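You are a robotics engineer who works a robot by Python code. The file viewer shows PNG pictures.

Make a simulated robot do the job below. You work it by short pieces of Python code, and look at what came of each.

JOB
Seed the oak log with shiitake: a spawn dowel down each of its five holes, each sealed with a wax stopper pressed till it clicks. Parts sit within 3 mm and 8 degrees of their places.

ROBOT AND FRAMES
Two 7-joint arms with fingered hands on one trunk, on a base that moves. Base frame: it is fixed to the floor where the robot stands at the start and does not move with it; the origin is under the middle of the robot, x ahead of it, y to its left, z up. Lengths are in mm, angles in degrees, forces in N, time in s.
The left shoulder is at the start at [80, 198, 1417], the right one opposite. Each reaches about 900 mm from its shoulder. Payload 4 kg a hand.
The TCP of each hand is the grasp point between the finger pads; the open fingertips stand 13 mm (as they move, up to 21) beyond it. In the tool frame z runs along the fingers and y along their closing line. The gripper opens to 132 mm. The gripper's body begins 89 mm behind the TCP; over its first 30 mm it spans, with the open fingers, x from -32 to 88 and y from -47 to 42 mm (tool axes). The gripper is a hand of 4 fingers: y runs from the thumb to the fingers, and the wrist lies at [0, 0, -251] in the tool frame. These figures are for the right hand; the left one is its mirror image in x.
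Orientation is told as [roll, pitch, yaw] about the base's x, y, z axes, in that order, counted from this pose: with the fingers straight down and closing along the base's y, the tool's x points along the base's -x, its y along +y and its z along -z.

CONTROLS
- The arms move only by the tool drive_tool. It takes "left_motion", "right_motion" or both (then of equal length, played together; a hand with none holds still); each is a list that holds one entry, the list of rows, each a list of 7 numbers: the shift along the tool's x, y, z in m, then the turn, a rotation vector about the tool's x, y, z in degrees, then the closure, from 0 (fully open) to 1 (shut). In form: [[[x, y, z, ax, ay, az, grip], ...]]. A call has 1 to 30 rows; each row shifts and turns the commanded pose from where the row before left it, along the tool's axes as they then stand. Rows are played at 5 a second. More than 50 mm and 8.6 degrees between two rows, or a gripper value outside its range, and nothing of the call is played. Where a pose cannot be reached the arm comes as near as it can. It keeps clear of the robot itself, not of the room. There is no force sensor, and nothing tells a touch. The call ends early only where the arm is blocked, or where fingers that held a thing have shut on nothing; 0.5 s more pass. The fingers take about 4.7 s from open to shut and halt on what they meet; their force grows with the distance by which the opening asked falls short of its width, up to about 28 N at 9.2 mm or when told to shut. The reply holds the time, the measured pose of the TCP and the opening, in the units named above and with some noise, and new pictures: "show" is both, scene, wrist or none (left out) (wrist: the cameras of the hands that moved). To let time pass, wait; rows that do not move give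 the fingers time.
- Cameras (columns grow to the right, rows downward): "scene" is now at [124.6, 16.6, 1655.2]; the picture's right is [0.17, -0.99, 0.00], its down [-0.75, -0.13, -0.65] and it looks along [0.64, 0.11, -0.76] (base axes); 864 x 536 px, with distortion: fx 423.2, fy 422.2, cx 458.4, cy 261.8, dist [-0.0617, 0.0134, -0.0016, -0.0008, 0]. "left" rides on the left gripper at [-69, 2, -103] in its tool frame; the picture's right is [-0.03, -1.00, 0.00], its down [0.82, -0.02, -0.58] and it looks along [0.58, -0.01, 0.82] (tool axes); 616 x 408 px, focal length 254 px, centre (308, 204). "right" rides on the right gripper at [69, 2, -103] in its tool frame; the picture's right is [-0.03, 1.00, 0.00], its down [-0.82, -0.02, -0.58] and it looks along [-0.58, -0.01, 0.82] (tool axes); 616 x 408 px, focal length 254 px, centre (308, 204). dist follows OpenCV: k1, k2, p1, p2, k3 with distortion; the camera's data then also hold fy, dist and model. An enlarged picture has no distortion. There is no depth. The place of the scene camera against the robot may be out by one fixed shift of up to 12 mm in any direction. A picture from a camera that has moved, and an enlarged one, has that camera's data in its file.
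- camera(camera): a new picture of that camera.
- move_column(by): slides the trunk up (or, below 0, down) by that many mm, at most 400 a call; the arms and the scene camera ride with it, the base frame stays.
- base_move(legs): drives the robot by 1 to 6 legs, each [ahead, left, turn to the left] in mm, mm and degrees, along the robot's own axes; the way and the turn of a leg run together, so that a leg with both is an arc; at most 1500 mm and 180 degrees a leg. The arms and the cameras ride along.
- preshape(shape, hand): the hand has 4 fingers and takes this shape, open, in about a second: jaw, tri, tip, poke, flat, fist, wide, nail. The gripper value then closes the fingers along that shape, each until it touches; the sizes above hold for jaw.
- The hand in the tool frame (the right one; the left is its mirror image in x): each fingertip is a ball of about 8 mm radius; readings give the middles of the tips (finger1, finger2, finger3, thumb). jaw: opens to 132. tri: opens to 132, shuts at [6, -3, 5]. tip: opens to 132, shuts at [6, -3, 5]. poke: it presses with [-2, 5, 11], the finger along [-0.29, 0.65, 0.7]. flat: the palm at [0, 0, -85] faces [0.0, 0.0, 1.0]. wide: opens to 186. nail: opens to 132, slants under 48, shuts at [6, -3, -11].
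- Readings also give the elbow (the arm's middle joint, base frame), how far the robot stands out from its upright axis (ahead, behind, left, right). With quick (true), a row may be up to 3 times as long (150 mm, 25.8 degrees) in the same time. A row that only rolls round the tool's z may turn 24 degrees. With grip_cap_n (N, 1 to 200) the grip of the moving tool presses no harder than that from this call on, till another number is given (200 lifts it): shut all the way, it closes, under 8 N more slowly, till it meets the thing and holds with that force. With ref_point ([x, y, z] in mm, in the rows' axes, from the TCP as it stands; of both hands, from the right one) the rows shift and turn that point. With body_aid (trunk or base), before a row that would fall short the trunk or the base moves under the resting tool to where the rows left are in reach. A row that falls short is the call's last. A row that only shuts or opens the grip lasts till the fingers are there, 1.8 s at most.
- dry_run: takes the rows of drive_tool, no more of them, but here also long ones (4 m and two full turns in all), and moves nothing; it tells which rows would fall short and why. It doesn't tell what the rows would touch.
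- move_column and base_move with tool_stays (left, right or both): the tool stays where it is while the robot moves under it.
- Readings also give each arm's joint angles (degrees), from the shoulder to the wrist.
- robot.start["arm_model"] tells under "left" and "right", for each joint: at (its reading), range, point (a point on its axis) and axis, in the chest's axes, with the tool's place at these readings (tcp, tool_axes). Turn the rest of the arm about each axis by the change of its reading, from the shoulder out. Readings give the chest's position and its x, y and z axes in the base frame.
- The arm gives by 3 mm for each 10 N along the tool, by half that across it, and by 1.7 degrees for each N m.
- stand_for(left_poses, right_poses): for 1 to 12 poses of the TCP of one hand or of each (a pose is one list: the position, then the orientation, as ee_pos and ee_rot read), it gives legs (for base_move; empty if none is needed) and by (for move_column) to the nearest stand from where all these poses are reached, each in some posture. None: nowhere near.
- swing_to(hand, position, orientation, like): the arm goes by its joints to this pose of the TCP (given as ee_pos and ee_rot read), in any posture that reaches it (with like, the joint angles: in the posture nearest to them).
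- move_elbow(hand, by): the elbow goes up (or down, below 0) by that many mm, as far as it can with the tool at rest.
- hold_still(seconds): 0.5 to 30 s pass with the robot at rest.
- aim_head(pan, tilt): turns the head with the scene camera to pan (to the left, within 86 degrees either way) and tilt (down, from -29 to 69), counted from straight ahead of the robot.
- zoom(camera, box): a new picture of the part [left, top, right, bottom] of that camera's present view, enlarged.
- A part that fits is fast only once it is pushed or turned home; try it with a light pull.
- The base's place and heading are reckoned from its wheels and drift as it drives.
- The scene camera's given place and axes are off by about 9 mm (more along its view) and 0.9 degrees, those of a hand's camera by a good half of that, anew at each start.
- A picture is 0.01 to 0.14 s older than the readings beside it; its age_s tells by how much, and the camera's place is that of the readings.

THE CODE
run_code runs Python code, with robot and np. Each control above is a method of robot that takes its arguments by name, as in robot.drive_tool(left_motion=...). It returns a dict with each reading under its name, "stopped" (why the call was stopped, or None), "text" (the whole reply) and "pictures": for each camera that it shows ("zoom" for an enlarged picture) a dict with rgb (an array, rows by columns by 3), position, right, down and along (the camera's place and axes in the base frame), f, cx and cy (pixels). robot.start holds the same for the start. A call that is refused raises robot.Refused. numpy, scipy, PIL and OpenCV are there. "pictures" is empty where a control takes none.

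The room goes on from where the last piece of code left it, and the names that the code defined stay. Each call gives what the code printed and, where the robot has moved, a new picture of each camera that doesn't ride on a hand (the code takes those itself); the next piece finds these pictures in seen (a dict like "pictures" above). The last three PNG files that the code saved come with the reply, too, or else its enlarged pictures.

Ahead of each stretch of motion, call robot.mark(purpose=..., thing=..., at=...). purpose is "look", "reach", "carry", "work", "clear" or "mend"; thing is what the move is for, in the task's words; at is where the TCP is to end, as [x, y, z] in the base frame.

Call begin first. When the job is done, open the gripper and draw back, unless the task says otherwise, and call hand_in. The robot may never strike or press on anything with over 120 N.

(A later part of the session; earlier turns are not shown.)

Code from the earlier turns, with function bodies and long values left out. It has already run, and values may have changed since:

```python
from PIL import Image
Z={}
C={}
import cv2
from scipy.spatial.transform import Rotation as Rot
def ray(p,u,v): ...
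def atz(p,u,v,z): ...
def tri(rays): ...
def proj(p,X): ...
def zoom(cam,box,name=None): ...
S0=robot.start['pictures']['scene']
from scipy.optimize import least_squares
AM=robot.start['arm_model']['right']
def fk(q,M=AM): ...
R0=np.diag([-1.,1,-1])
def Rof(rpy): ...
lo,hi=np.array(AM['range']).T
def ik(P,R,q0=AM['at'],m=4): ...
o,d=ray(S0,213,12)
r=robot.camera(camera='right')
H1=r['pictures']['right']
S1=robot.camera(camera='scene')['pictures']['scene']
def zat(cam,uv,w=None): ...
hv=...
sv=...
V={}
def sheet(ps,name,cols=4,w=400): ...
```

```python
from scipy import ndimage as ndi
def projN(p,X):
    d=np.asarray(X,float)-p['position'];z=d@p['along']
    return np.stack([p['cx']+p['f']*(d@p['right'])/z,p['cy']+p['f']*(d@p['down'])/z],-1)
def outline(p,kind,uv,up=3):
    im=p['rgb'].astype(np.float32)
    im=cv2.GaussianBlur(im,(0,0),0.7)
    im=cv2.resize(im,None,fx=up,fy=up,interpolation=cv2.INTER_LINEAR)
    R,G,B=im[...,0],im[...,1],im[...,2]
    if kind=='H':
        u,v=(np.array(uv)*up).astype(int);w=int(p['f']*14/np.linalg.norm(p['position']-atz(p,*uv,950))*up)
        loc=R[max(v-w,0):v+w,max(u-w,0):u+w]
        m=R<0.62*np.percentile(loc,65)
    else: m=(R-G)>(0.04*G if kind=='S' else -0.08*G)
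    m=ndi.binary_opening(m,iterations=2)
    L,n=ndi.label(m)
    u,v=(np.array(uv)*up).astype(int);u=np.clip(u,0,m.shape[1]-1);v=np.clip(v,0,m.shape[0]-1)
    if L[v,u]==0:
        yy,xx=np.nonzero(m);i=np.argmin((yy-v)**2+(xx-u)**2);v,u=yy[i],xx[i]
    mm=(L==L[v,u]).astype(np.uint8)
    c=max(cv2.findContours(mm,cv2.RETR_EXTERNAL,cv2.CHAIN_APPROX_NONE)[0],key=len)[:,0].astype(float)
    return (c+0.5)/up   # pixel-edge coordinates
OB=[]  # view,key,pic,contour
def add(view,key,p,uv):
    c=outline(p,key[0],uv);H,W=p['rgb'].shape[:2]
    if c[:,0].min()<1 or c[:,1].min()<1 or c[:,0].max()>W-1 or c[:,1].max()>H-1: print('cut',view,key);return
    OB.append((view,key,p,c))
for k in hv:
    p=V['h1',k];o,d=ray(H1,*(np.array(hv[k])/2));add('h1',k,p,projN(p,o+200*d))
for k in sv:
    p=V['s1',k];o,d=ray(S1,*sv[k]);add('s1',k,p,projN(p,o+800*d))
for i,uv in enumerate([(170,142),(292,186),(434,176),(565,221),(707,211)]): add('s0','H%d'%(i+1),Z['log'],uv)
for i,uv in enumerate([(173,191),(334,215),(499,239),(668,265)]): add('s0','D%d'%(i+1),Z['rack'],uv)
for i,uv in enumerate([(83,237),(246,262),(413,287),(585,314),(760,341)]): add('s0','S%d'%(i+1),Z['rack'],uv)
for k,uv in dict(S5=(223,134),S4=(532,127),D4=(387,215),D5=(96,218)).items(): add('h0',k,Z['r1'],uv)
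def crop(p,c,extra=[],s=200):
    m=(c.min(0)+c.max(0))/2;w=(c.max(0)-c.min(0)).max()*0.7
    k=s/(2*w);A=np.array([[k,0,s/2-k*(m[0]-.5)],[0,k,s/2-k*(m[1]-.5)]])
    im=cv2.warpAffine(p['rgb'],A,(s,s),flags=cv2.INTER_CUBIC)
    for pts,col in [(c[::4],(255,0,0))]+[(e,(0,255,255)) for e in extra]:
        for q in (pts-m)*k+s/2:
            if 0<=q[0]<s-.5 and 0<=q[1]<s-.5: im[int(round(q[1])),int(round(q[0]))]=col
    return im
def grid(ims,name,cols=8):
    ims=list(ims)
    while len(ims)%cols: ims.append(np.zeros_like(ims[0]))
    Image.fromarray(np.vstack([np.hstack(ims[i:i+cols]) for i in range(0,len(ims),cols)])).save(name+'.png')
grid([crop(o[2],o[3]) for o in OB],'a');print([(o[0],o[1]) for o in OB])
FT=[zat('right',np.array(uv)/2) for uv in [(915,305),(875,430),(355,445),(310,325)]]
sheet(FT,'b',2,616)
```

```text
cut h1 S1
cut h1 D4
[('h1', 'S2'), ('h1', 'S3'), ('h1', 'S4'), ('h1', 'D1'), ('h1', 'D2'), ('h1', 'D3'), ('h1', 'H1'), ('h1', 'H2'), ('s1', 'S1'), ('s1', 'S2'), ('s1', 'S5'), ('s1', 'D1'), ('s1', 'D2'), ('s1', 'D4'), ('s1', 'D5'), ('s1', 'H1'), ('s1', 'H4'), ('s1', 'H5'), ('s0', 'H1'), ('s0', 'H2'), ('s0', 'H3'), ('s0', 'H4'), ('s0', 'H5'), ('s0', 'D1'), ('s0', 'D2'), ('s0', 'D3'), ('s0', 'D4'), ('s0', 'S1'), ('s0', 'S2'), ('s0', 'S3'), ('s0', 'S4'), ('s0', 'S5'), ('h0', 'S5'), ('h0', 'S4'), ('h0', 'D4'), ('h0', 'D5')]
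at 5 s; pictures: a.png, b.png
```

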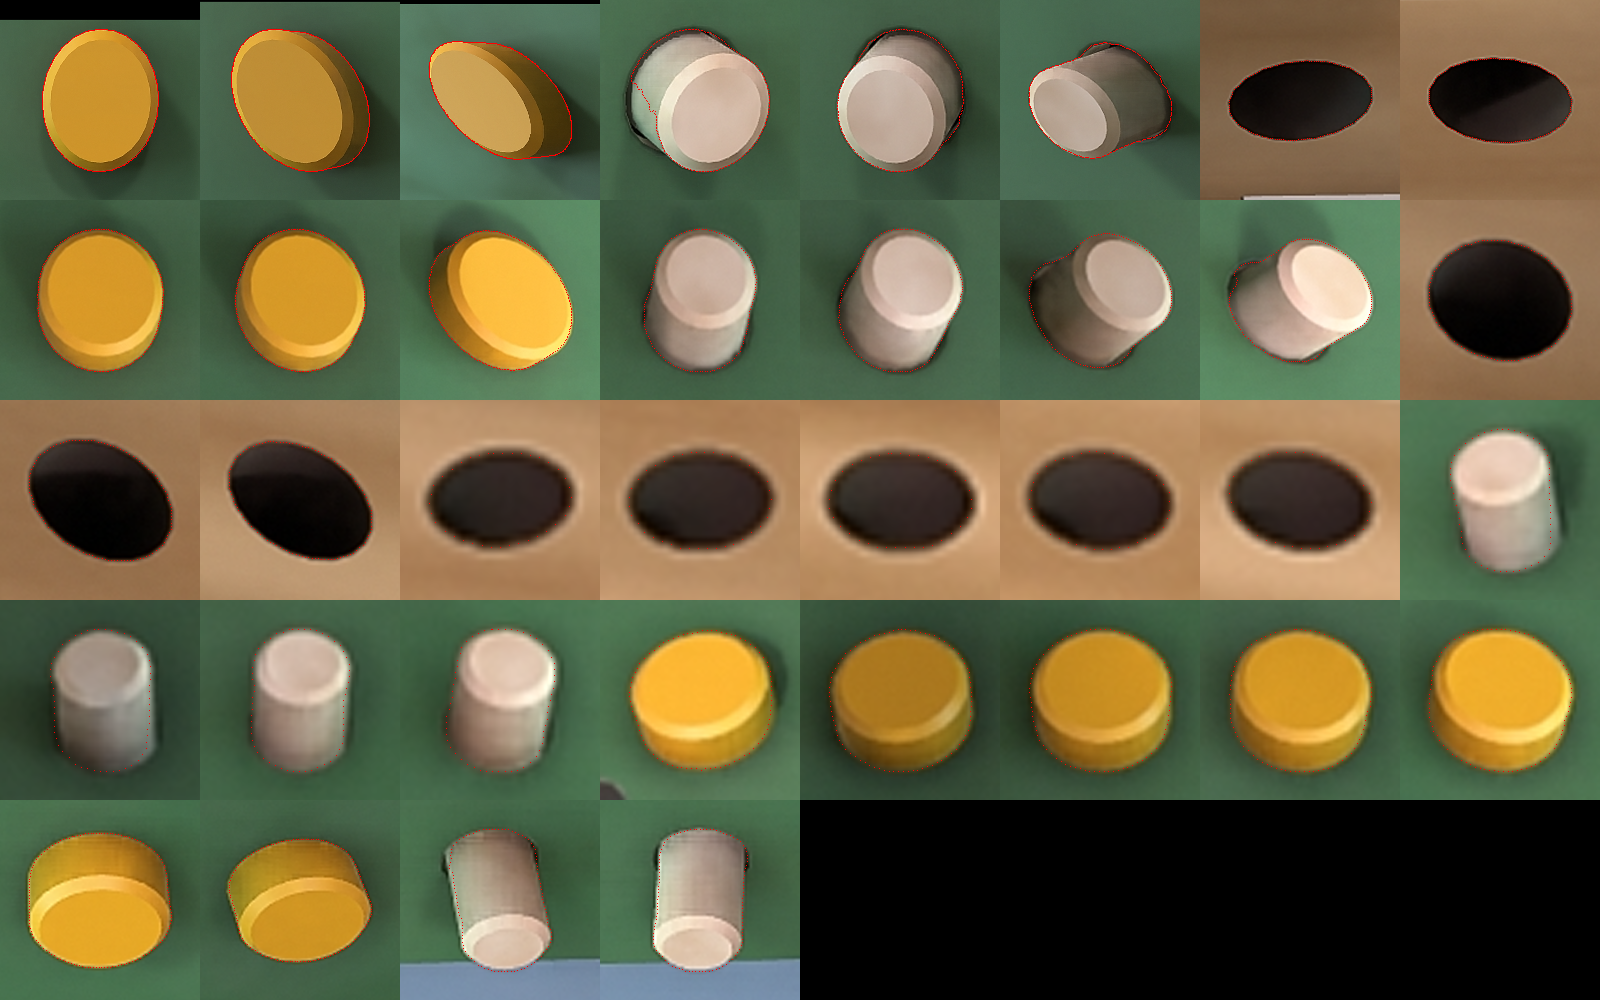

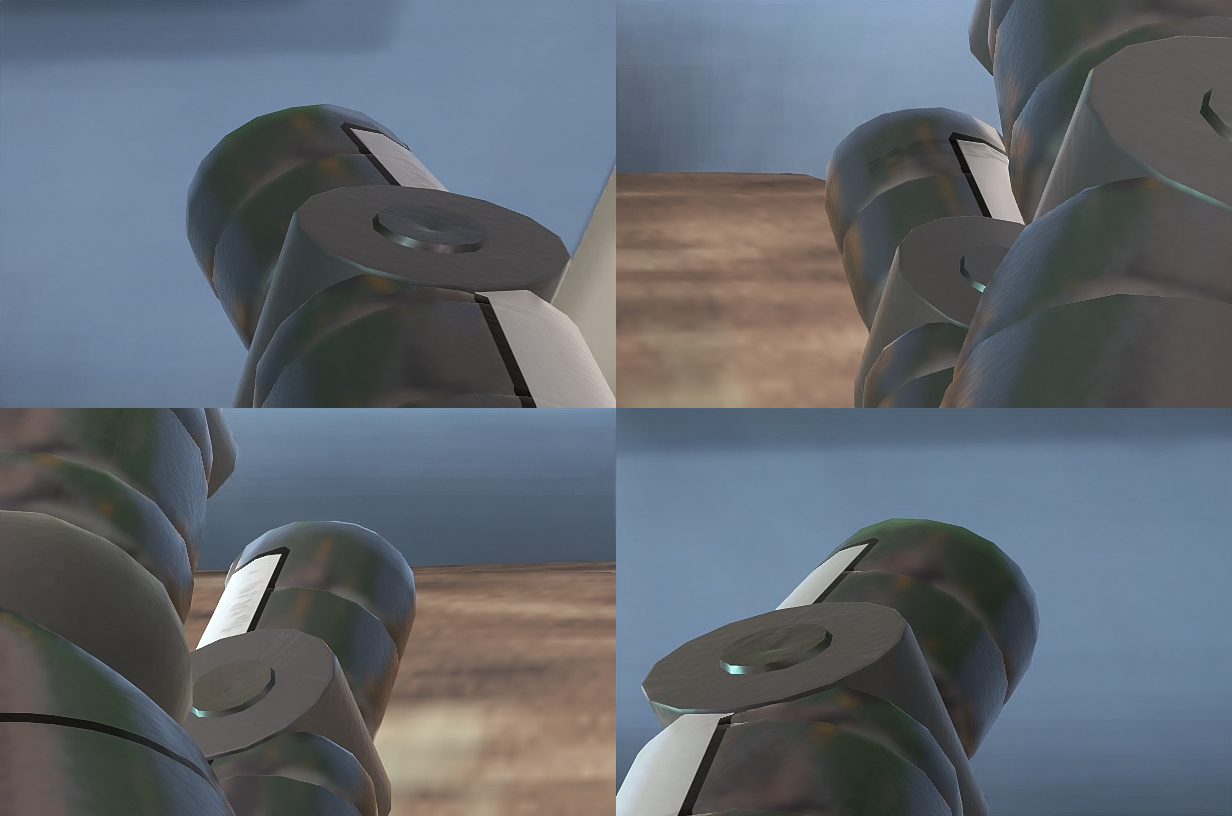

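```python
st=robot.camera(camera='right');print(st.keys())
ee1=np.array([728.9,211.1,987.0]);Re1=Rof([0,0.1,0.6])
def camR(p):
    M=np.stack([p['right'],p['down'],p['along']],1);u,s,vt=np.linalg.svd(M);return u@vt
for p,e,R in [(C['right'],np.array([449.0,-92.5,986.6]),Rof([0,0,0.1])),(H1,ee1,Re1)]:
    print(R.T@(p['position']-e));print((R.T@camR(p)).round(4).tolist())
print({k:v for k,v in st.items() if k.startswith('right')})
```

```text
dict_keys(['stopped', 'text', 'taken', 'pictures'])
[  69.79    3.52 -103.7 ]
[[-0.0263, -0.8162, -0.5771], [0.9997, -0.0214, -0.0152], [0.0001, -0.5773, 0.8165]]
[  70.37    1.74 -103.88]
[[-0.0257, -0.8147, -0.5793], [0.9997, -0.0206, -0.0153], [0.0006, -0.5795, 0.815]]
{}
at 5 s; pictures: none, as the robot has not moved
```

```python
tc=np.array([69.4,2.3,-103.4]);M=np.array([[-0.026,-0.8155,-0.5782],[0.9997,-0.021,-0.0152],[0.0003,-0.5784,0.8157]]);u,s,vt=np.linalg.svd(M);Rc=u@vt
ftp=[[(187,215),(190,185),(203,155),(228,131),(262,114),(298,105),(328,104),(360,113)],
 [(209,185),(213,160),(227,138),(252,119),(289,108),(322,107),(354,114)],
 [(415,189),(413,162),(401,139),(378,122),(347,113),(312,112),(275,123),(248,140)],
 [(423,212),(420,186),(405,158),(379,133),(347,117),(314,110),(279,111),(244,123)]]
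def nrm(p,uv):
    uv=np.asarray(uv,float);return np.stack([(uv[...,0]-p['cx'])/p['f'],(uv[...,1]-p['cy'])/p['f']],-1)
def dirs(p,uv):
    n=nrm(p,uv);d=np.c_[n,np.ones(len(n))];return d/np.linalg.norm(d,axis=1)[:,None]
FTO=[(dirs(p,uv),np.array(c,float)) for p,uv,c in zip(FT,ftp,[(18,74,5),(-18,74,5),(-18,-74,5),(18,-74,5)])]
th=np.linspace(0,2*np.pi,96,endpoint=False);CI=np.c_[np.cos(th),np.sin(th),0*th]
ang=np.linspace(0,2*np.pi,16,endpoint=False);ND=np.c_[np.cos(ang),np.sin(ang)]
ez=np.array([0,0,1.])
def model(kind,X,D):
    if kind=='H': return X+D['rh']*CI
    if kind=='S': return np.vstack([X+(D['rs']-D['cs'])*CI,X+D['rs']*CI-D['cs']*ez,X+D['rs']*CI-D['hs']*ez])
    if kind=='D': return np.vstack([X+(D['rd']-D['cd'])*CI,X+D['rd']*CI-D['cd']*ez])
keys=[a+str(i) for a in 'DSH' for i in range(1,6)]
P0={}
for i in range(5):
    P0['D%d'%(i+1)]=np.array([715,288-100*i,869.]);P0['S%d'%(i+1)]=np.array([675,333-100*i,864.]);P0['H%d'%(i+1)]=np.array([895-25*(i%2),270-81*i,950.])
D0=dict(rh=6.5,rs=11.5,cs=1.5,hs=10,rd=6,cd=1.2)
def prep(ob):
    v,k,p,c=ob;n=nrm(p,c);nd=ND
    if k[0]=='D':
        a=projN(p,P0[k])-projN(p,P0[k]-10*ez);a0=np.arctan2(a[1],a[0]);an=a0+np.radians(np.linspace(-65,65,7));nd=np.c_[np.cos(an),np.sin(an)]
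    return v,k,p['position'].copy(),camR(p),p['f'],nd,(n@nd.T).max(0)
def bundle(OB,verbose=True):
    PR=[prep(o) for o in OB];views=sorted({o[0] for o in PR});nv=len(views)
    def unpack(x):
        P={k:P0[k]+np.r_[x[2*i:2*i+2],x[30+'DSH'.index(k[0])]] for i,k in enumerate(keys)}
        D={k:D0[k]+x[33+i] for i,k in enumerate(D0)}
        return P,D,x[39:45],x[45:51],x[51:54],x[54:].reshape(nv,6)
    def f(x,det=False):
        P,D,eh,es,od,pv=unpack(x);res=[];dd=[]
        Rh=Rot.from_rotvec(np.radians(eh[3:])).as_matrix();Rs=Rot.from_rotvec(np.radians(es[3:])).as_matrix()
        Ro=Rot.from_rotvec([0,0,np.radians(od[2])]).as_matrix();Rv=Rot.from_rotvec(np.radians(pv[:,3:])).as_matrix()
        for v,k,o,R,ff,nd,h in PR:
            e,Re=(eh,Rh) if v[0]=='h' else (es,Rs);j=views.index(v)
            o2=o+R@e[:3]+pv[j,:3];R2=Rv[j]@R@Re
            if v in('h0','s0'): o2=Ro@o2+np.r_[od[:2],0];R2=Ro@R2
            q=(model(k[0],P[k],D)-o2)@R2;n=q[:,:2]/q[:,2:]
            r=((n@nd.T).max(0)-h)*ff;res.append(r/(1.0 if k[0]!='D' else 1.5));dd.append((v,k,round(float(np.sqrt((r**2).mean())),2)))
        ff=[]
        for d,c in FTO:
            cc=(c-tc-Rc@eh[:3])@(Rc@Rh);ff.append(np.linalg.norm(np.cross(d,cc),axis=1))
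        ff=np.concatenate(ff);res+= [(ff-ff.mean())/0.6,[(ff.mean()-8)/0.3]]
        res+=[eh[:3]/3,eh[3:]/0.35,es[:3]/8,es[3:]/0.6,od/np.array([10,10,1]),(pv[:,:3]/0.5).ravel(),(pv[:,3:]/0.08).ravel(),x[33:39]/np.array([2,2,.3,2,2,.2])]
        if det: return dd,ff
        return np.concatenate(res)
    s=least_squares(f,np.zeros(54+6*nv),loss='soft_l1',f_scale=2)
    P,D,eh,es,od,pv=unpack(s.x);sd=np.sqrt(np.diag(np.linalg.inv(s.jac.T@s.jac)))
    if verbose:
        for k in keys: print(k,P[k])
        print({k:round(v,2) for k,v in D.items()});print('eh',eh,sd[39:45],'es',es,'od',od,'sd xy z',sd[:2],sd[30:33]);dd,ff=f(s.x,True);print([d for d in dd if d[2]>0.7]);print(ff);print(dict(zip(views,pv.round(2).tolist())))
    return P,D,eh,es
P,D,eh,es=bundle(OB)
```

```text
D1 [694.65 274.75 892.89]
D2 [694.63 176.61 892.89]
D3 [694.77  78.5  892.89]
D4 [694.37 -19.77 892.89]
D5 [ 694.23 -117.85  892.89]
S1 [655.64 317.92 888.25]
S2 [655.44 219.79 888.25]
S3 [655.31 121.6  888.25]
S4 [655.18  23.46 888.25]
S5 [655.03 -74.58 888.25]
H1 [863.25 256.69 974.44]
H2 [839.58 178.3  974.44]
H3 [863.16  99.67 974.44]
H4 [839.49  21.17 974.44]
H5 [863.15 -57.53 974.44]
{'rh': np.float64(6.32), 'rs': np.float64(10.88), 'cs': np.float64(1.56), 'hs': np.float64(9.32), 'rd': np.float64(5.94), 'cd': np.float64(1.21)}
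eh [ 1.54  1.77 -7.06 -0.01 -0.36  0.53] [0.41 0.49 0.45 0.15 0.13 0.1 ] es [ 7.12  4.17 -5.85 -0.22 -0.06 -0.63] od [ 4.62  3.12 -0.12] sd xy z [0.84 0.96] [2.68 2.73 1.76]
[]
[8.1  8.36 8.64 8.6  8.44 8.42 8.47 8.38 8.31 8.33 8.15 7.87 7.59 7.68
 8.01 8.24 8.44 8.48 8.17 7.74 7.6  7.67 8.01 7.97 8.22 8.32 8.39 8.39
 8.38 8.41 8.4 ]
{'h0': [0.2, -0.04, 0.12, -0.01, -0.04, -0.01], 'h1': [-0.18, 0.07, -0.13, 0.0, 0.02, -0.0], 's0': [-0.19, 0.05, 0.02, 0.04, 0.03, 0.01], 's1': [0.17, -0.08, -0.01, -0.05, -0.02, 0.0]}
at 5 s; pictures: none, as the robot has not moved
```

```python
cmdP=np.array([728.7,211.0,987.2]);cmdR=Rof([0,0.1,0.6]);cmdG=0.0
LOG=[]
def show(r):
    print('t',r['t'],'stop',r['stopped'],'ee',r['right_ee_pos'],r['right_ee_rot'],'cmd',cmdP,'w',r['right_gripper_width'],'tips',r['right_fingertips'])
def play(pts,grips=None,Rs=None,verbose=True,**kw):
    global cmdP,cmdR,cmdG,last
    rows=[];p=cmdP.copy();R=cmdR.copy()
    if grips is None: grips=cmdG
    if np.isscalar(grips): grips=[grips]*len(pts)
    for i,q in enumerate(pts):
        Rn=R if Rs is None else Rs[i]
        rows.append([*map(float,R.T@(np.array(q)-p)/1000),*map(float,Rot.from_matrix(R.T@Rn).as_rotvec(degrees=True)),float(grips[i])]);p=np.array(q,float);R=Rn
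    r=robot.drive_tool(right_motion=[rows],**kw)
    cmdP,cmdR,cmdG=p,R,float(grips[-1]);last=r;LOG.append((cmdP.copy(),cmdR.copy(),cmdG,{k:v for k,v in r.items() if k!='pictures'}))
    if verbose: show(r)
    if r['stopped']: print(r['text']);raise RuntimeError('stopped')
    return r
def line(q,n,ease=True):
    s=np.arange(1,n+1)/n
    if ease: s=(1-np.cos(np.pi*s))/2
    return [cmdP+(np.array(q,float)-cmdP)*t for t in s]
tgt=P['D1']+[6,3,0]
robot.mark(purpose='reach',thing='spawn dowel',at=[float(tgt[0]),float(tgt[1]),893.])
r=play(line([tgt[0],tgt[1],928],14),grips=0.76)
print(r['text'])
H=robot.camera(camera='right')['pictures']['right']
Image.fromarray(H['rgb']).resize((1232,816),Image.LANCZOS).save('h.png')
```

```text
t 8.2 stop None ee [699.7, 277.4, 927.2] [0.0, 0.1, 0.6] cmd [700.65 277.75 928.  ] w 30.9 tips [[17.8, 23.4, 4.8], [-17.9, 22.7, 5.0], [-18.4, -23.6, 5.1], [18.1, -23.9, 5.4]]
t: 8.2
left_ee_pos: [667.1, 542.4, 987.9]
left_ee_rot: [0.0, 0.2, 0.5]
left_gripper_width: 131.9
left_shape: jaw
left_fingertips: [[-18.0, 74.0, 4.6], [18.0, 74.1, 4.7], [18.0, -73.8, 4.8], [-18.1, -73.7, 5.0]]
left_joint angles: [7.7, -35.6, 66.1, 82.8, 61.4, -149.5, 143.6]
left_elbow: [374.1, 498.1, 1150.6]
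right_ee_pos: [699.7, 277.4, 927.2]
right_ee_rot: [0.0, 0.1, 0.6]
right_gripper_width: 30.9
right_shape: tri
right_fingertips: [[17.8, 23.4, 4.8], [-17.9, 22.7, 5.0], [-18.4, -23.6, 5.1], [18.1, -23.9, 5.4]]
right_joint angles: [-26.8, -9.0, 35.5, 82.5, 125.9, 140.2, 62.7]
right_elbow: [431.0, 139.6, 1112.4]
right joints allow a turn about the tool's z of: [110.0, -250.0]
trunk travel left (down, up): [-823.0, 17.0]
robot x, y, heading: [279.5, 297.8, 0.7]
stands out: [486.0, 275.0, 324.0, 288.0]
chest position: [280.3, 298.2, 1414.1]
chest axes: [[0.9999, 0.0101, -0.0014], [-0.0101, 0.9999, -0.0005], [0.0014, 0.0005, 1.0]]
head pan, tilt: [9.9, 49.6]
at 8 s; pictures: scene, h.png
```

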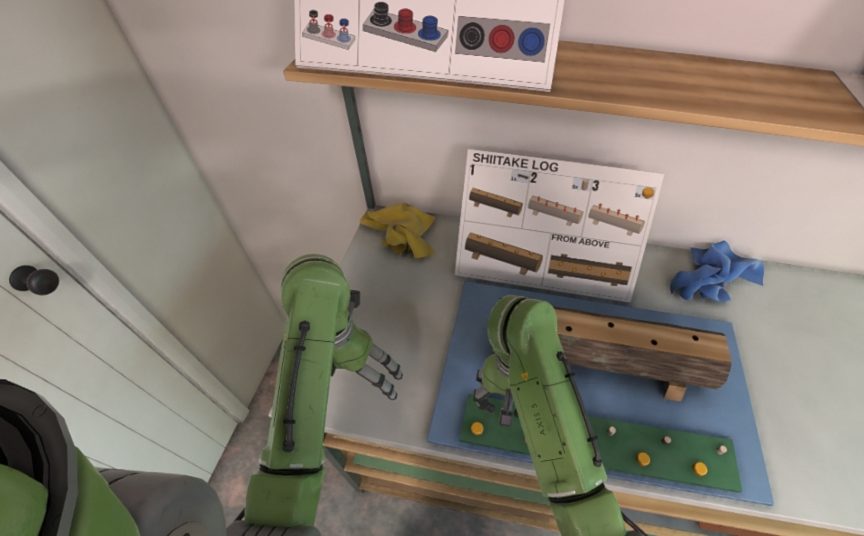

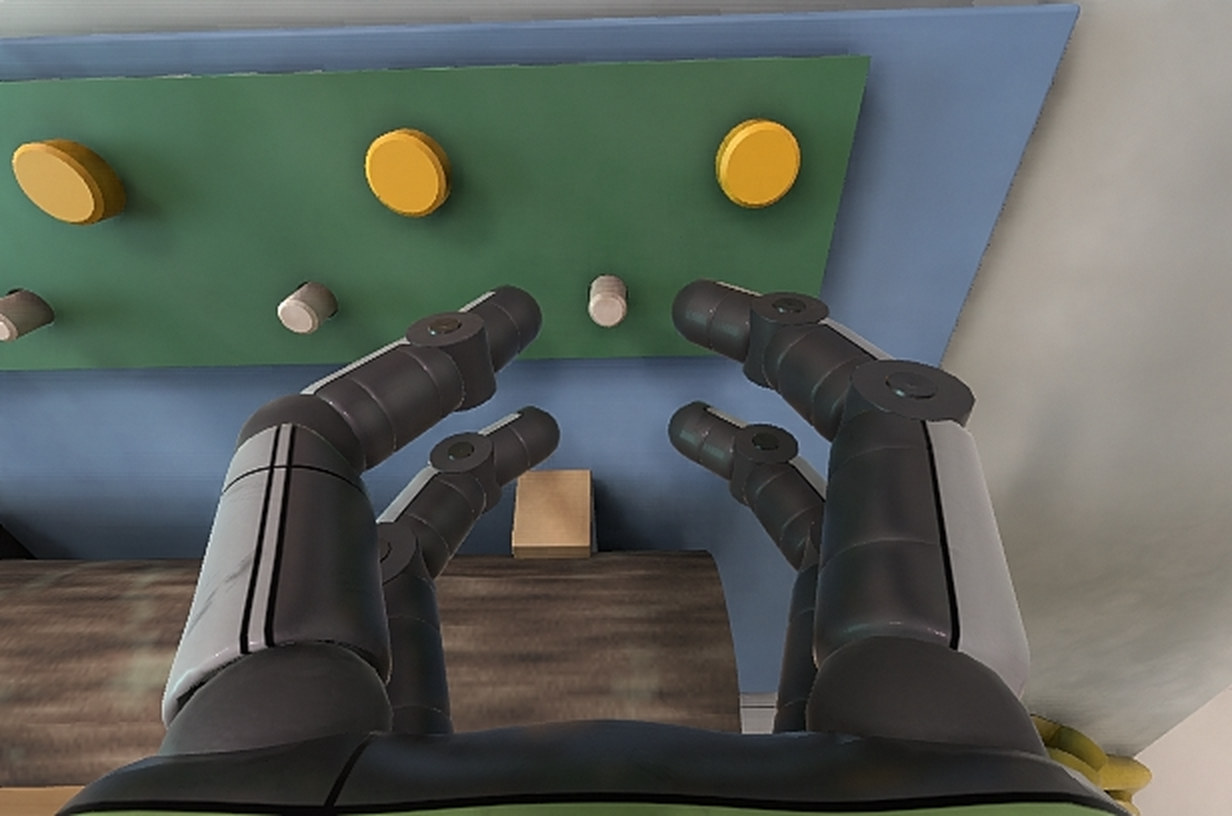

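```python
def corr(p,e=None):
    e=eh if e is None else e
    R=camR(p);R2=R@Rot.from_rotvec(np.radians(e[3:])).as_matrix();q=dict(p)
    q['position']=p['position']+R@e[:3];q['right'],q['down'],q['along']=R2.T;return q
def observe(view,ks,full=None):
    full=full or robot.camera(camera='right')['pictures']['right'];n0=len(OB)
    for k in ks:
        X=P[k]-(0 if k[0]=='H' else 4)*ez
        uv=projN(corr(full),X)
        if not(8<uv[0]<608 and 8<uv[1]<400): continue
        p=zat('right',uv);V[view,k]=p;add(view,k,p,projN(corr(p),P[k]))
    return OB[n0:]
o=observe('h2',['S1','S2','S3','D1','D2'],H)
FT2=[zat('right',np.array(uv)/2) for uv in [(705,312),(695,430),(535,433),(510,315)]]
def tipfit(p,c,a0,a1,n=10):
    Rh=Rot.from_rotvec(np.radians(eh[3:])).as_matrix()
    cc=(np.array(c,float)-tc-Rc@eh[:3])@(Rc@Rh);L=np.linalg.norm(cc);w=cc/L
    e1=np.cross([0,1,0],w);e1/=np.linalg.norm(e1);e2=np.cross(w,e1)
    im=cv2.GaussianBlur(p['rgb'].astype(np.float32),(0,0),1.0);out=[]
    for a in np.radians(np.linspace(a0,a1,n)):
        rr=np.linspace(6.8,9.6,100);q=cc+np.outer(rr,np.cos(a)*e1+np.sin(a)*e2)
        uv=np.c_[p['cx']+p['f']*q[:,0]/q[:,2],p['cy']+p['f']*q[:,1]/q[:,2]]
        v=np.stack([ndi.map_coordinates(im[...,j],[uv[:,1]-.5,uv[:,0]-.5],order=1) for j in range(3)],1)
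        v=v/(v.sum(1,keepdims=True)+30)
        g=np.linalg.norm(np.gradient(v,axis=0),axis=1);out.append(uv[np.argmax(g)])
    return np.array(out)
cs=[(18,23.5,5),(-18,23.2,5),(-18,-23.5,5),(18,-23.7,5)];ims=[]
tp=[tipfit(p,c,*a) for p,c,a in zip(FT2,cs,[(125,265),(135,275),(-95,45),(-90,40)])]
for p,t in zip(FT2,tp):
    im=p['rgb'].copy()
    for q in t: cv2.circle(im,tuple(np.round(q-.5).astype(int)),2,(255,0,0),-1)
    ims.append(im)
sheet(ims,'b',2,616);grid([crop(x[2],x[3]) for x in o],'a',5)
FTO+= [(dirs(p,t),np.array(c,float)) for p,t,c in zip(FT2,tp,cs)]
P,D,eh,es=bundle(OB)
print(Rof(last['right_ee_rot']).T@(H['position']-last['right_ee_pos']), cmdR.T@(H['position']-cmdP))
```

```text
D1 [696.22 276.35 887.49]
D2 [696.13 175.9  887.49]
D3 [696.19  75.39 887.49]
D4 [695.79 -25.11 887.49]
D5 [ 695.57 -125.53  887.49]
S1 [656.31 320.61 882.91]
S2 [656.06 220.12 882.91]
S3 [655.83 119.66 882.91]
S4 [655.59  19.22 882.91]
S5 [655.38 -81.12 882.91]
H1 [868.82 257.74 971.06]
H2 [844.54 177.5  971.06]
H3 [868.59  97.02 971.06]
H4 [844.31  16.68 971.06]
H5 [868.45 -63.88 971.06]
{'rh': np.float64(6.47), 'rs': np.float64(11.11), 'cs': np.float64(1.55), 'hs': np.float64(9.53), 'rd': np.float64(6.08), 'cd': np.float64(1.22)}
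eh [ 1.86  1.9  -7.03 -0.03 -0.46  0.58] [0.26 0.36 0.4  0.13 0.1  0.09] es [  3.82  -0.19 -18.81  -0.22  -0.04  -0.6 ] od [-1.75 -3.14 -0.14] sd xy z [0.67 0.46] [1.6  1.65 1.08]
[]
[8.04 8.23 8.45 8.37 8.18 8.16 8.23 8.17 8.31 8.26 8.02 7.68 7.37 7.46
 7.81 8.25 8.42 8.43 8.09 7.65 7.5  7.58 7.95 8.02 8.25 8.33 8.37 8.34
 8.31 8.33 8.32 7.69 7.86 7.69 7.71 7.89 7.87 7.87 7.75 7.78 8.33 8.03
 7.87 7.51 7.51 7.33 7.21 7.18 7.05 7.31 7.91 7.91 7.34 7.31 7.41 7.59
 7.71 7.9  7.76 8.13 8.21 8.08 7.72 7.59 7.49 7.39 7.52 7.39 7.47 7.41
 7.5 ]
{'h0': [0.25, -0.02, -0.09, -0.01, -0.0, -0.02], 'h1': [0.16, 0.06, -0.74, 0.02, -0.0, 0.04], 'h2': [-0.39, -0.02, 0.86, -0.0, -0.02, -0.04], 's0': [-0.25, 0.01, 0.06, 0.03, 0.03, 0.01], 's1': [0.22, -0.03, -0.02, -0.03, -0.03, 0.0]}
[  68.76    2.42 -102.58] [  69.71    2.08 -101.78]
at 8 s; pictures: b.png, a.png
```

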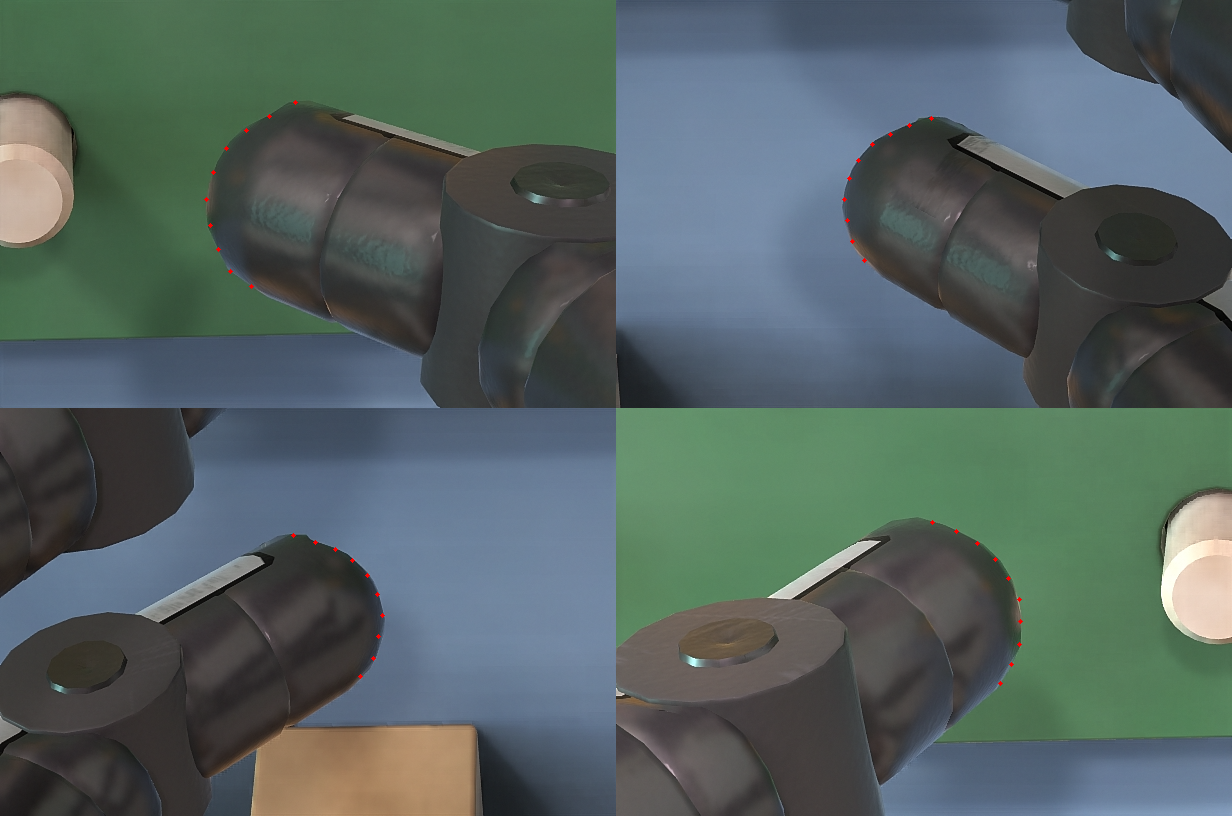

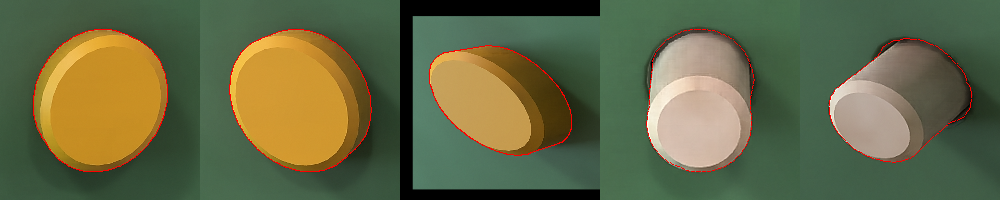

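```python
def bundle(OB,verbose=True):
    PR=[prep(o) for o in OB];views=sorted({o[0] for o in PR});nv=len(views)
    def unpack(x):
        P={k:P0[k]+np.r_[x[2*i:2*i+2],x[30+'DSH'.index(k[0])]] for i,k in enumerate(keys)}
        D={k:D0[k]+x[33+i] for i,k in enumerate(D0)}
        return P,D,x[39:45],x[45:51],x[51:54],x[54:].reshape(nv,6)
    def f(x,det=False):
        P,D,eh,es,od,pv=unpack(x);res=[];dd=[]
        Rh=Rot.from_rotvec(np.radians(eh[3:])).as_matrix();Rs=Rot.from_rotvec(np.radians(es[3:])).as_matrix()
        Ro=Rot.from_rotvec([0,0,np.radians(od[2])]).as_matrix();Rv=Rot.from_rotvec(np.radians(pv[:,3:])).as_matrix()
        for v,k,o,R,ff,nd,h in PR:
            e,Re=(eh,Rh) if v[0]=='h' else (es,Rs);j=views.index(v)
            o2=o+R@e[:3]+pv[j,:3];R2=Rv[j]@R@Re
            if v in('h0','s0'): o2=Ro@o2+np.r_[od[:2],0];R2=Ro@R2
            q=(model(k[0],P[k],D)-o2)@R2;n=q[:,:2]/q[:,2:]
            r=((n@nd.T).max(0)-h)*ff;res.append(r/(1.0 if k[0]!='D' else 1.5));dd.append((v,k,round(float(np.sqrt((r**2).mean())),2)))
        ff=[]
        for d,c in FTO:
            cc=(c-tc-Rc@eh[:3])@(Rc@Rh);ff.append(np.linalg.norm(np.cross(d,cc),axis=1))
        ff=np.concatenate(ff);res+= [(ff-ff.mean())/0.8,[(ff.mean()-7.9)/0.3]]
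        res+=[eh[:3]/3,eh[3:]/0.35,es[:3]/8,es[3:]/0.6,od/np.array([10,10,1]),(pv[:,:3]/0.7).ravel(),(pv[:,3:]/0.1).ravel(),x[33:39]/np.array([2,2,.3,2,2,.2]),[(np.linalg.norm(P['S1']-P['S5'])-400)/0.3]]
        if det: return dd,ff
        return np.concatenate(res)
    s=least_squares(f,np.zeros(54+6*nv),loss='soft_l1',f_scale=2)
    P,D,eh,es,od,pv=unpack(s.x)
    if verbose:
        print({k:P[k].round(2).tolist() for k in keys})
        print({k:round(float(v),2) for k,v in D.items()});print('eh',eh,'es',es,'od',od);dd,ff=f(s.x,True);print([d for d in dd if d[2]>0.7]);print(dict(zip(views,pv.round(2).tolist())))
    return P,D,eh,es
P,D,eh,es=bundle(OB)
def locate(obs,verbose=True):
    "tool pose in the map's frame from the outlines of one view"
    PR=[prep(o) for o in obs];Rh=Rot.from_rotvec(np.radians(eh[3:])).as_matrix()
    o0,Rq=PR[0][2],PR[0][3]
    def f(x):
        R=Rot.from_rotvec(np.radians(x[3:])).as_matrix()@Rq;o2=o0+x[:3]+R@eh[:3];R2=R@Rh;res=[]
        for v,k,o,_,ff,nd,h in PR:
            q=(model(k[0],P[k],D)-o2)@R2;n=q[:,:2]/q[:,2:];res.append(((n@nd.T).max(0)-h)*ff/(1 if k[0]!='D' else 1.5))
        return np.concatenate(res+[x[:3]/1.5,x[3:]/0.15])
    s=least_squares(f,np.zeros(6),loss='soft_l1',f_scale=1);x=s.x
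    Rt=Rot.from_rotvec(np.radians(x[3:])).as_matrix()@Rq@Rc.T;pt=o0+x[:3]-Rt@tc
    if verbose: print('loc',[o[1] for o in obs],'tool',pt,'-cmd',pt-cmdP,'rot',Rot.from_matrix(Rt@R0).as_euler('xyz',degrees=True),'rms',np.sqrt((s.fun[:-6]**2).mean()).round(2))
    return pt,Rt
pt,Rt=locate(o)
print('dowel top in tool',Rt.T@(P['D1']-pt))
```

```text
{'D1': [695.98, 276.2, 888.28], 'D2': [695.93, 176.19, 888.28], 'D3': [696.04, 76.13, 888.28], 'D4': [695.68, -23.95, 888.28], 'D5': [695.5, -123.93, 888.28], 'S1': [656.23, 320.25, 883.71], 'S2': [656.02, 220.19, 883.71], 'S3': [655.84, 120.17, 883.71], 'S4': [655.65, 20.18, 883.71], 'S5': [655.47, -79.75, 883.71], 'H1': [867.84, 257.75, 971.44], 'H2': [843.71, 177.85, 971.44], 'H3': [867.69, 97.73, 971.44], 'H4': [843.55, 17.74, 971.44], 'H5': [867.62, -62.46, 971.44]}
{'rh': 6.44, 'rs': 11.06, 'cs': 1.56, 'hs': 9.5, 'rd': 6.05, 'cd': 1.22}
eh [ 1.8   1.88 -6.98 -0.03 -0.43  0.56] es [  4.37   0.5  -16.06  -0.24  -0.05  -0.61] od [-0.49 -1.96 -0.13]
[]
{'h0': [0.33, 0.0, -0.18, -0.01, 0.01, -0.02], 'h1': [0.13, 0.21, -0.83, 0.02, 0.01, 0.04], 'h2': [-0.42, -0.18, 1.03, -0.01, -0.04, -0.05], 's0': [-0.33, -0.01, 0.08, 0.03, 0.03, 0.0], 's1': [0.28, -0.02, -0.01, -0.04, -0.02, 0.01]}
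loc ['S1', 'S2', 'S3', 'D1', 'D2'] tool [699.79 277.38 927.37] -cmd [-0.86 -0.37 -0.63] rot [-0.01  0.12  0.65] rms 0.31
dowel top in tool [ 3.74 -1.13 39.1 ]
at 8 s; pictures: none, as the robot has not moved
```

```python
off=pt-cmdP   # map minus commanded
G=np.array([18,0,5.])
def tcp_for(X,g=G): return np.array(X)-cmdR@g-off
t=tcp_for(P['D1']-4.3*ez)
pts=line(t,6);p0=cmdP.copy()
for i,s in enumerate([.2,.55,.85,1,1,1]): pts[i][:2]=(p0+(t-p0)*s)[:2]
robot.mark(purpose='reach',thing='spawn dowel',at=t.tolist())
r=play(pts,grips=0.81)
H=robot.camera(camera='right')['pictures']['right']
o=observe('h3',['S1','S2','D1'],H)
pt,Rt=locate(o);print('dowel top in tool',Rt.T@(P['D1']-pt))
grid([crop(x[2],x[3]) for x in o],'a',5)
def save2(p,name): Image.fromarray(p['rgb']).resize((1232,816),Image.LANCZOS).save(name+'.png')
save2(zat('right',(304,160),150),'z');save2(H,'h')
```

```text
t 9.7 stop None ee [712.8, 277.6, 889.4] [-0.1, 0.1, 0.6] cmd [714.85 276.76 889.58] w 25.6 tips [[18.3, 20.9, 4.9], [-17.6, 20.5, 5.0], [-18.0, -21.1, 4.5], [17.4, -21.1, 4.5]]
cut h3 S1
loc ['S2', 'D1'] tool [713.59 276.53 889.47] -cmd [-1.25 -0.23 -0.11] rot [-0.09  0.28  0.62] rms 0.37
dowel top in tool [17.6  -0.14  1.27]
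at 10 s; pictures: scene, a.png, z.png, h.png
```

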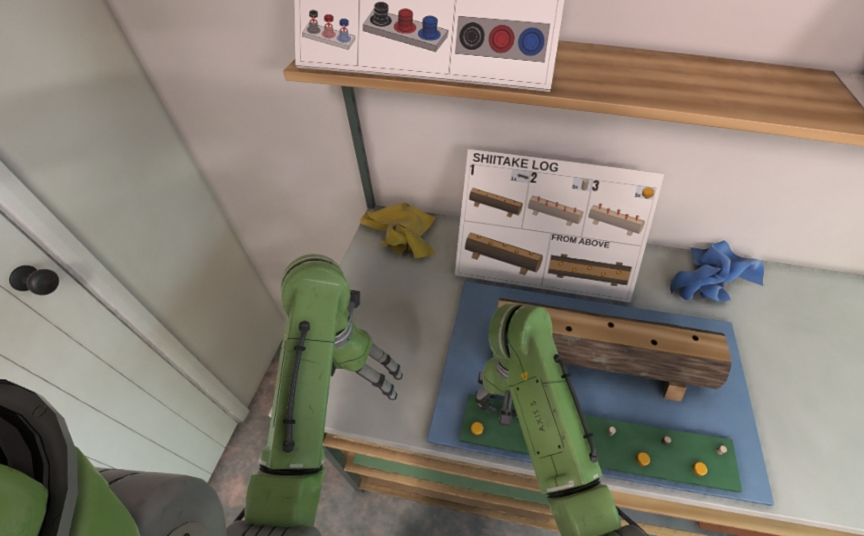

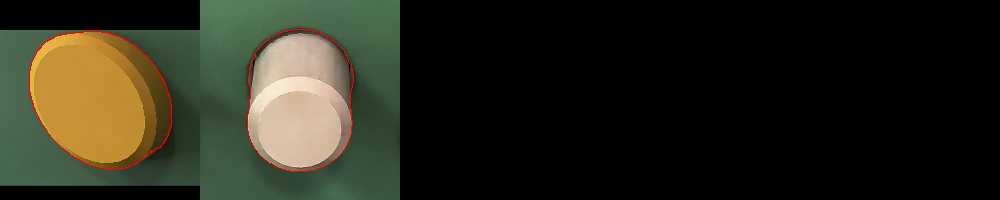

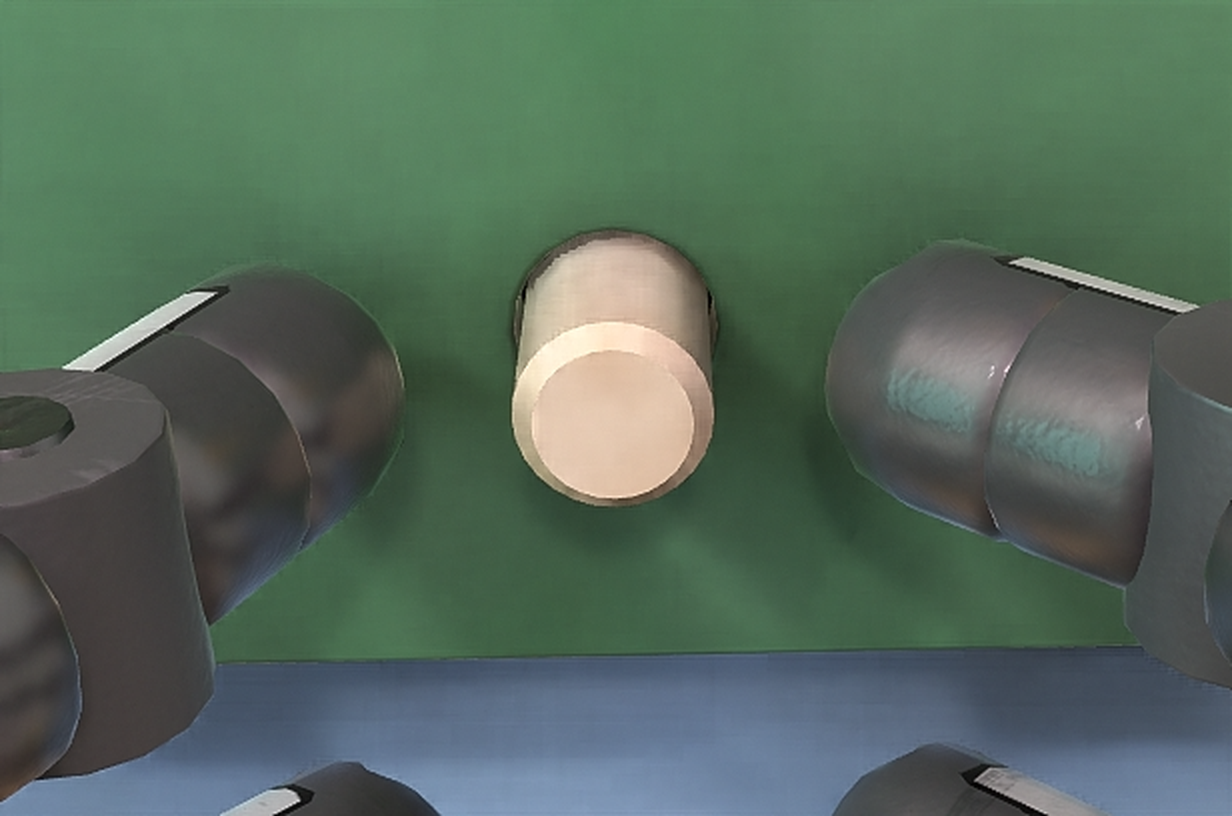

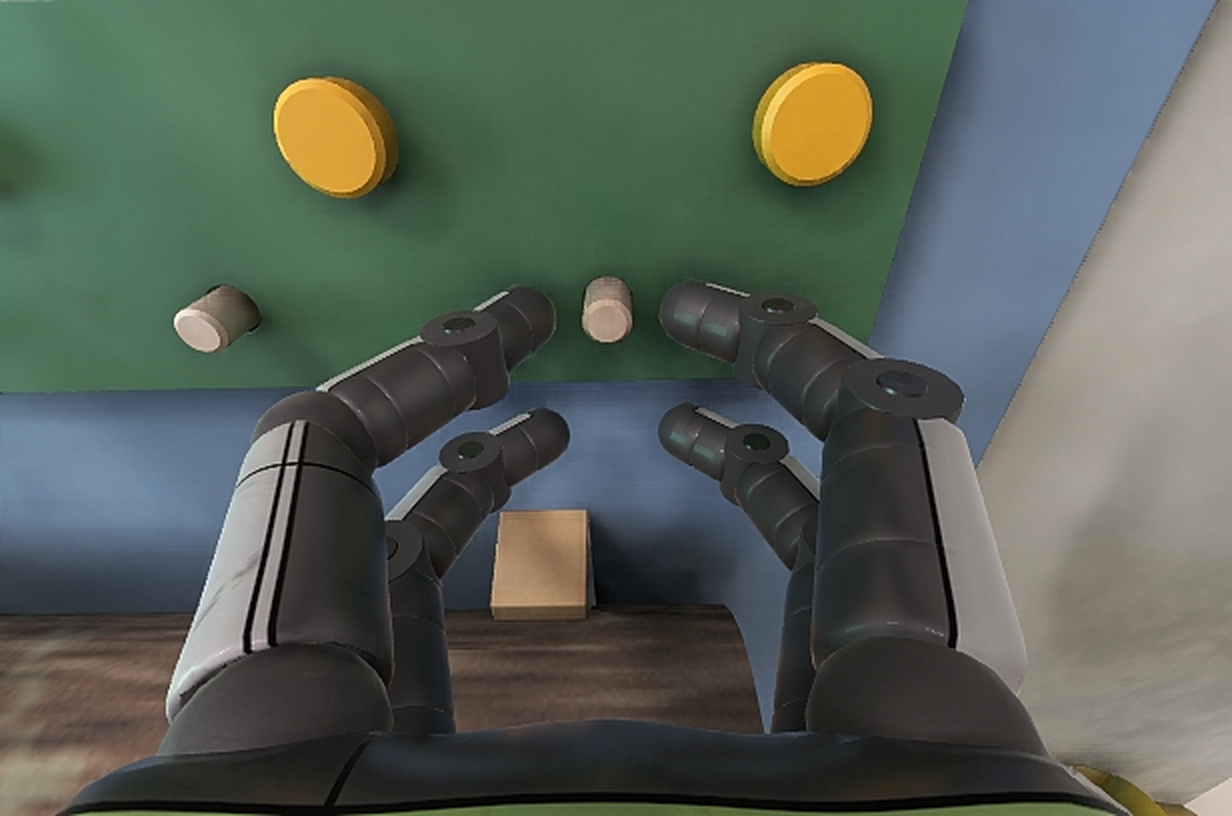

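```python
r=play([cmdP.copy()],grips=1.0,grip_cap_n=8)
save2(zat('right',(304,170),150),'z')
```

```text
t 11.8 stop None ee [712.8, 277.6, 889.6] [-0.1, 0.1, 0.6] cmd [714.85 276.76 889.58] w 5.2 tips [[18.1, 12.9, 5.3], [-18.5, 4.9, 3.3], [-17.8, -6.3, 3.9], [17.8, -9.8, 4.5]]
at 12 s; pictures: scene, z.png
```

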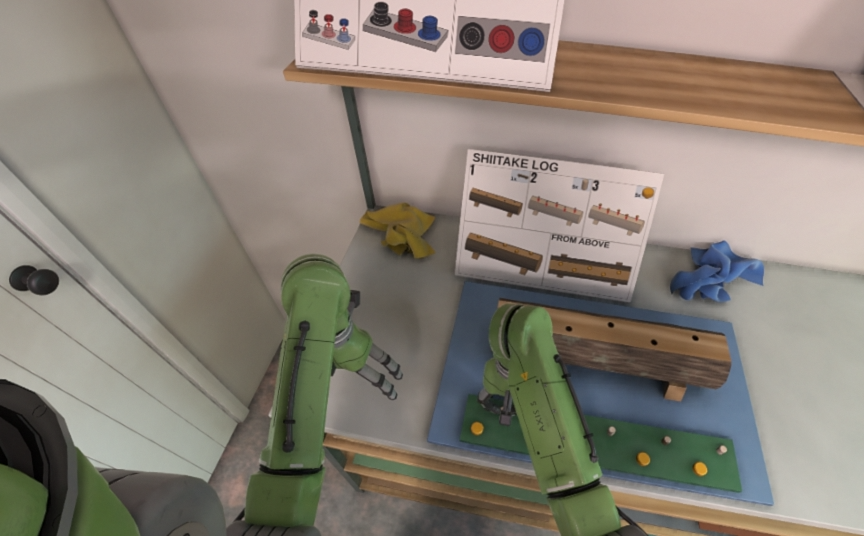

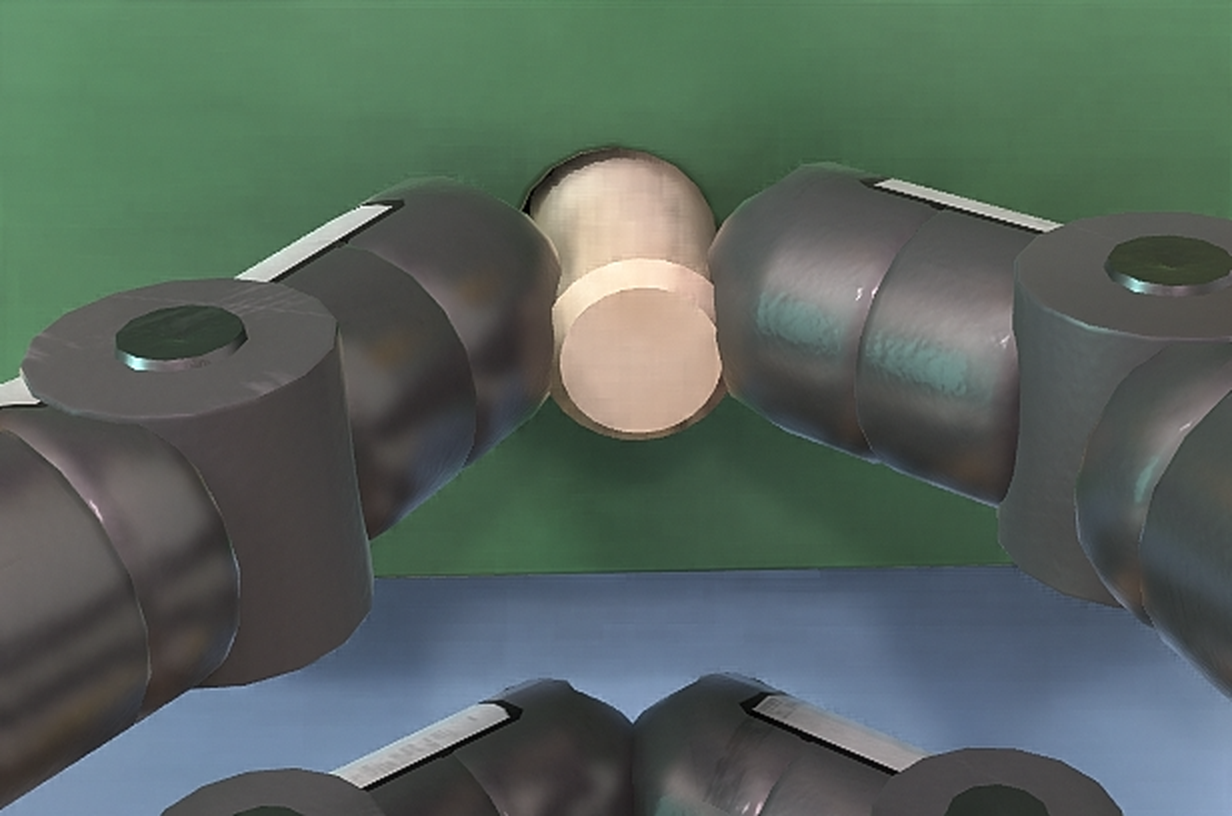

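```python
robot.mark(purpose='carry',thing='spawn dowel',at=(P['H1']+[18,0,15]).tolist())
p0=cmdP.copy()
r=play([p0+ez*h for h in (3,9,17,27,40)])
p=zat('right',(306,150));save2(p,'z')
S=robot.camera(camera='scene')['pictures']['scene']
uv=proj(corr(S,es),cmdP+cmdR@G);ps=zat('scene',uv,80);Image.fromarray(ps['rgb']).save('s.png')
L=robot.camera(camera='left')['pictures']['left'];save2(L,'l')
```

```text
t 13.3 stop None ee [713.2, 276.8, 929.1] [0.0, 0.0, 0.5] cmd [714.85 276.76 929.58] w 5.5 tips [[18.1, 12.9, 5.3], [-18.5, 4.9, 3.3], [-17.8, -6.3, 3.9], [17.8, -9.8, 4.5]]
at 13 s; pictures: scene, z.png, s.png, l.png
```

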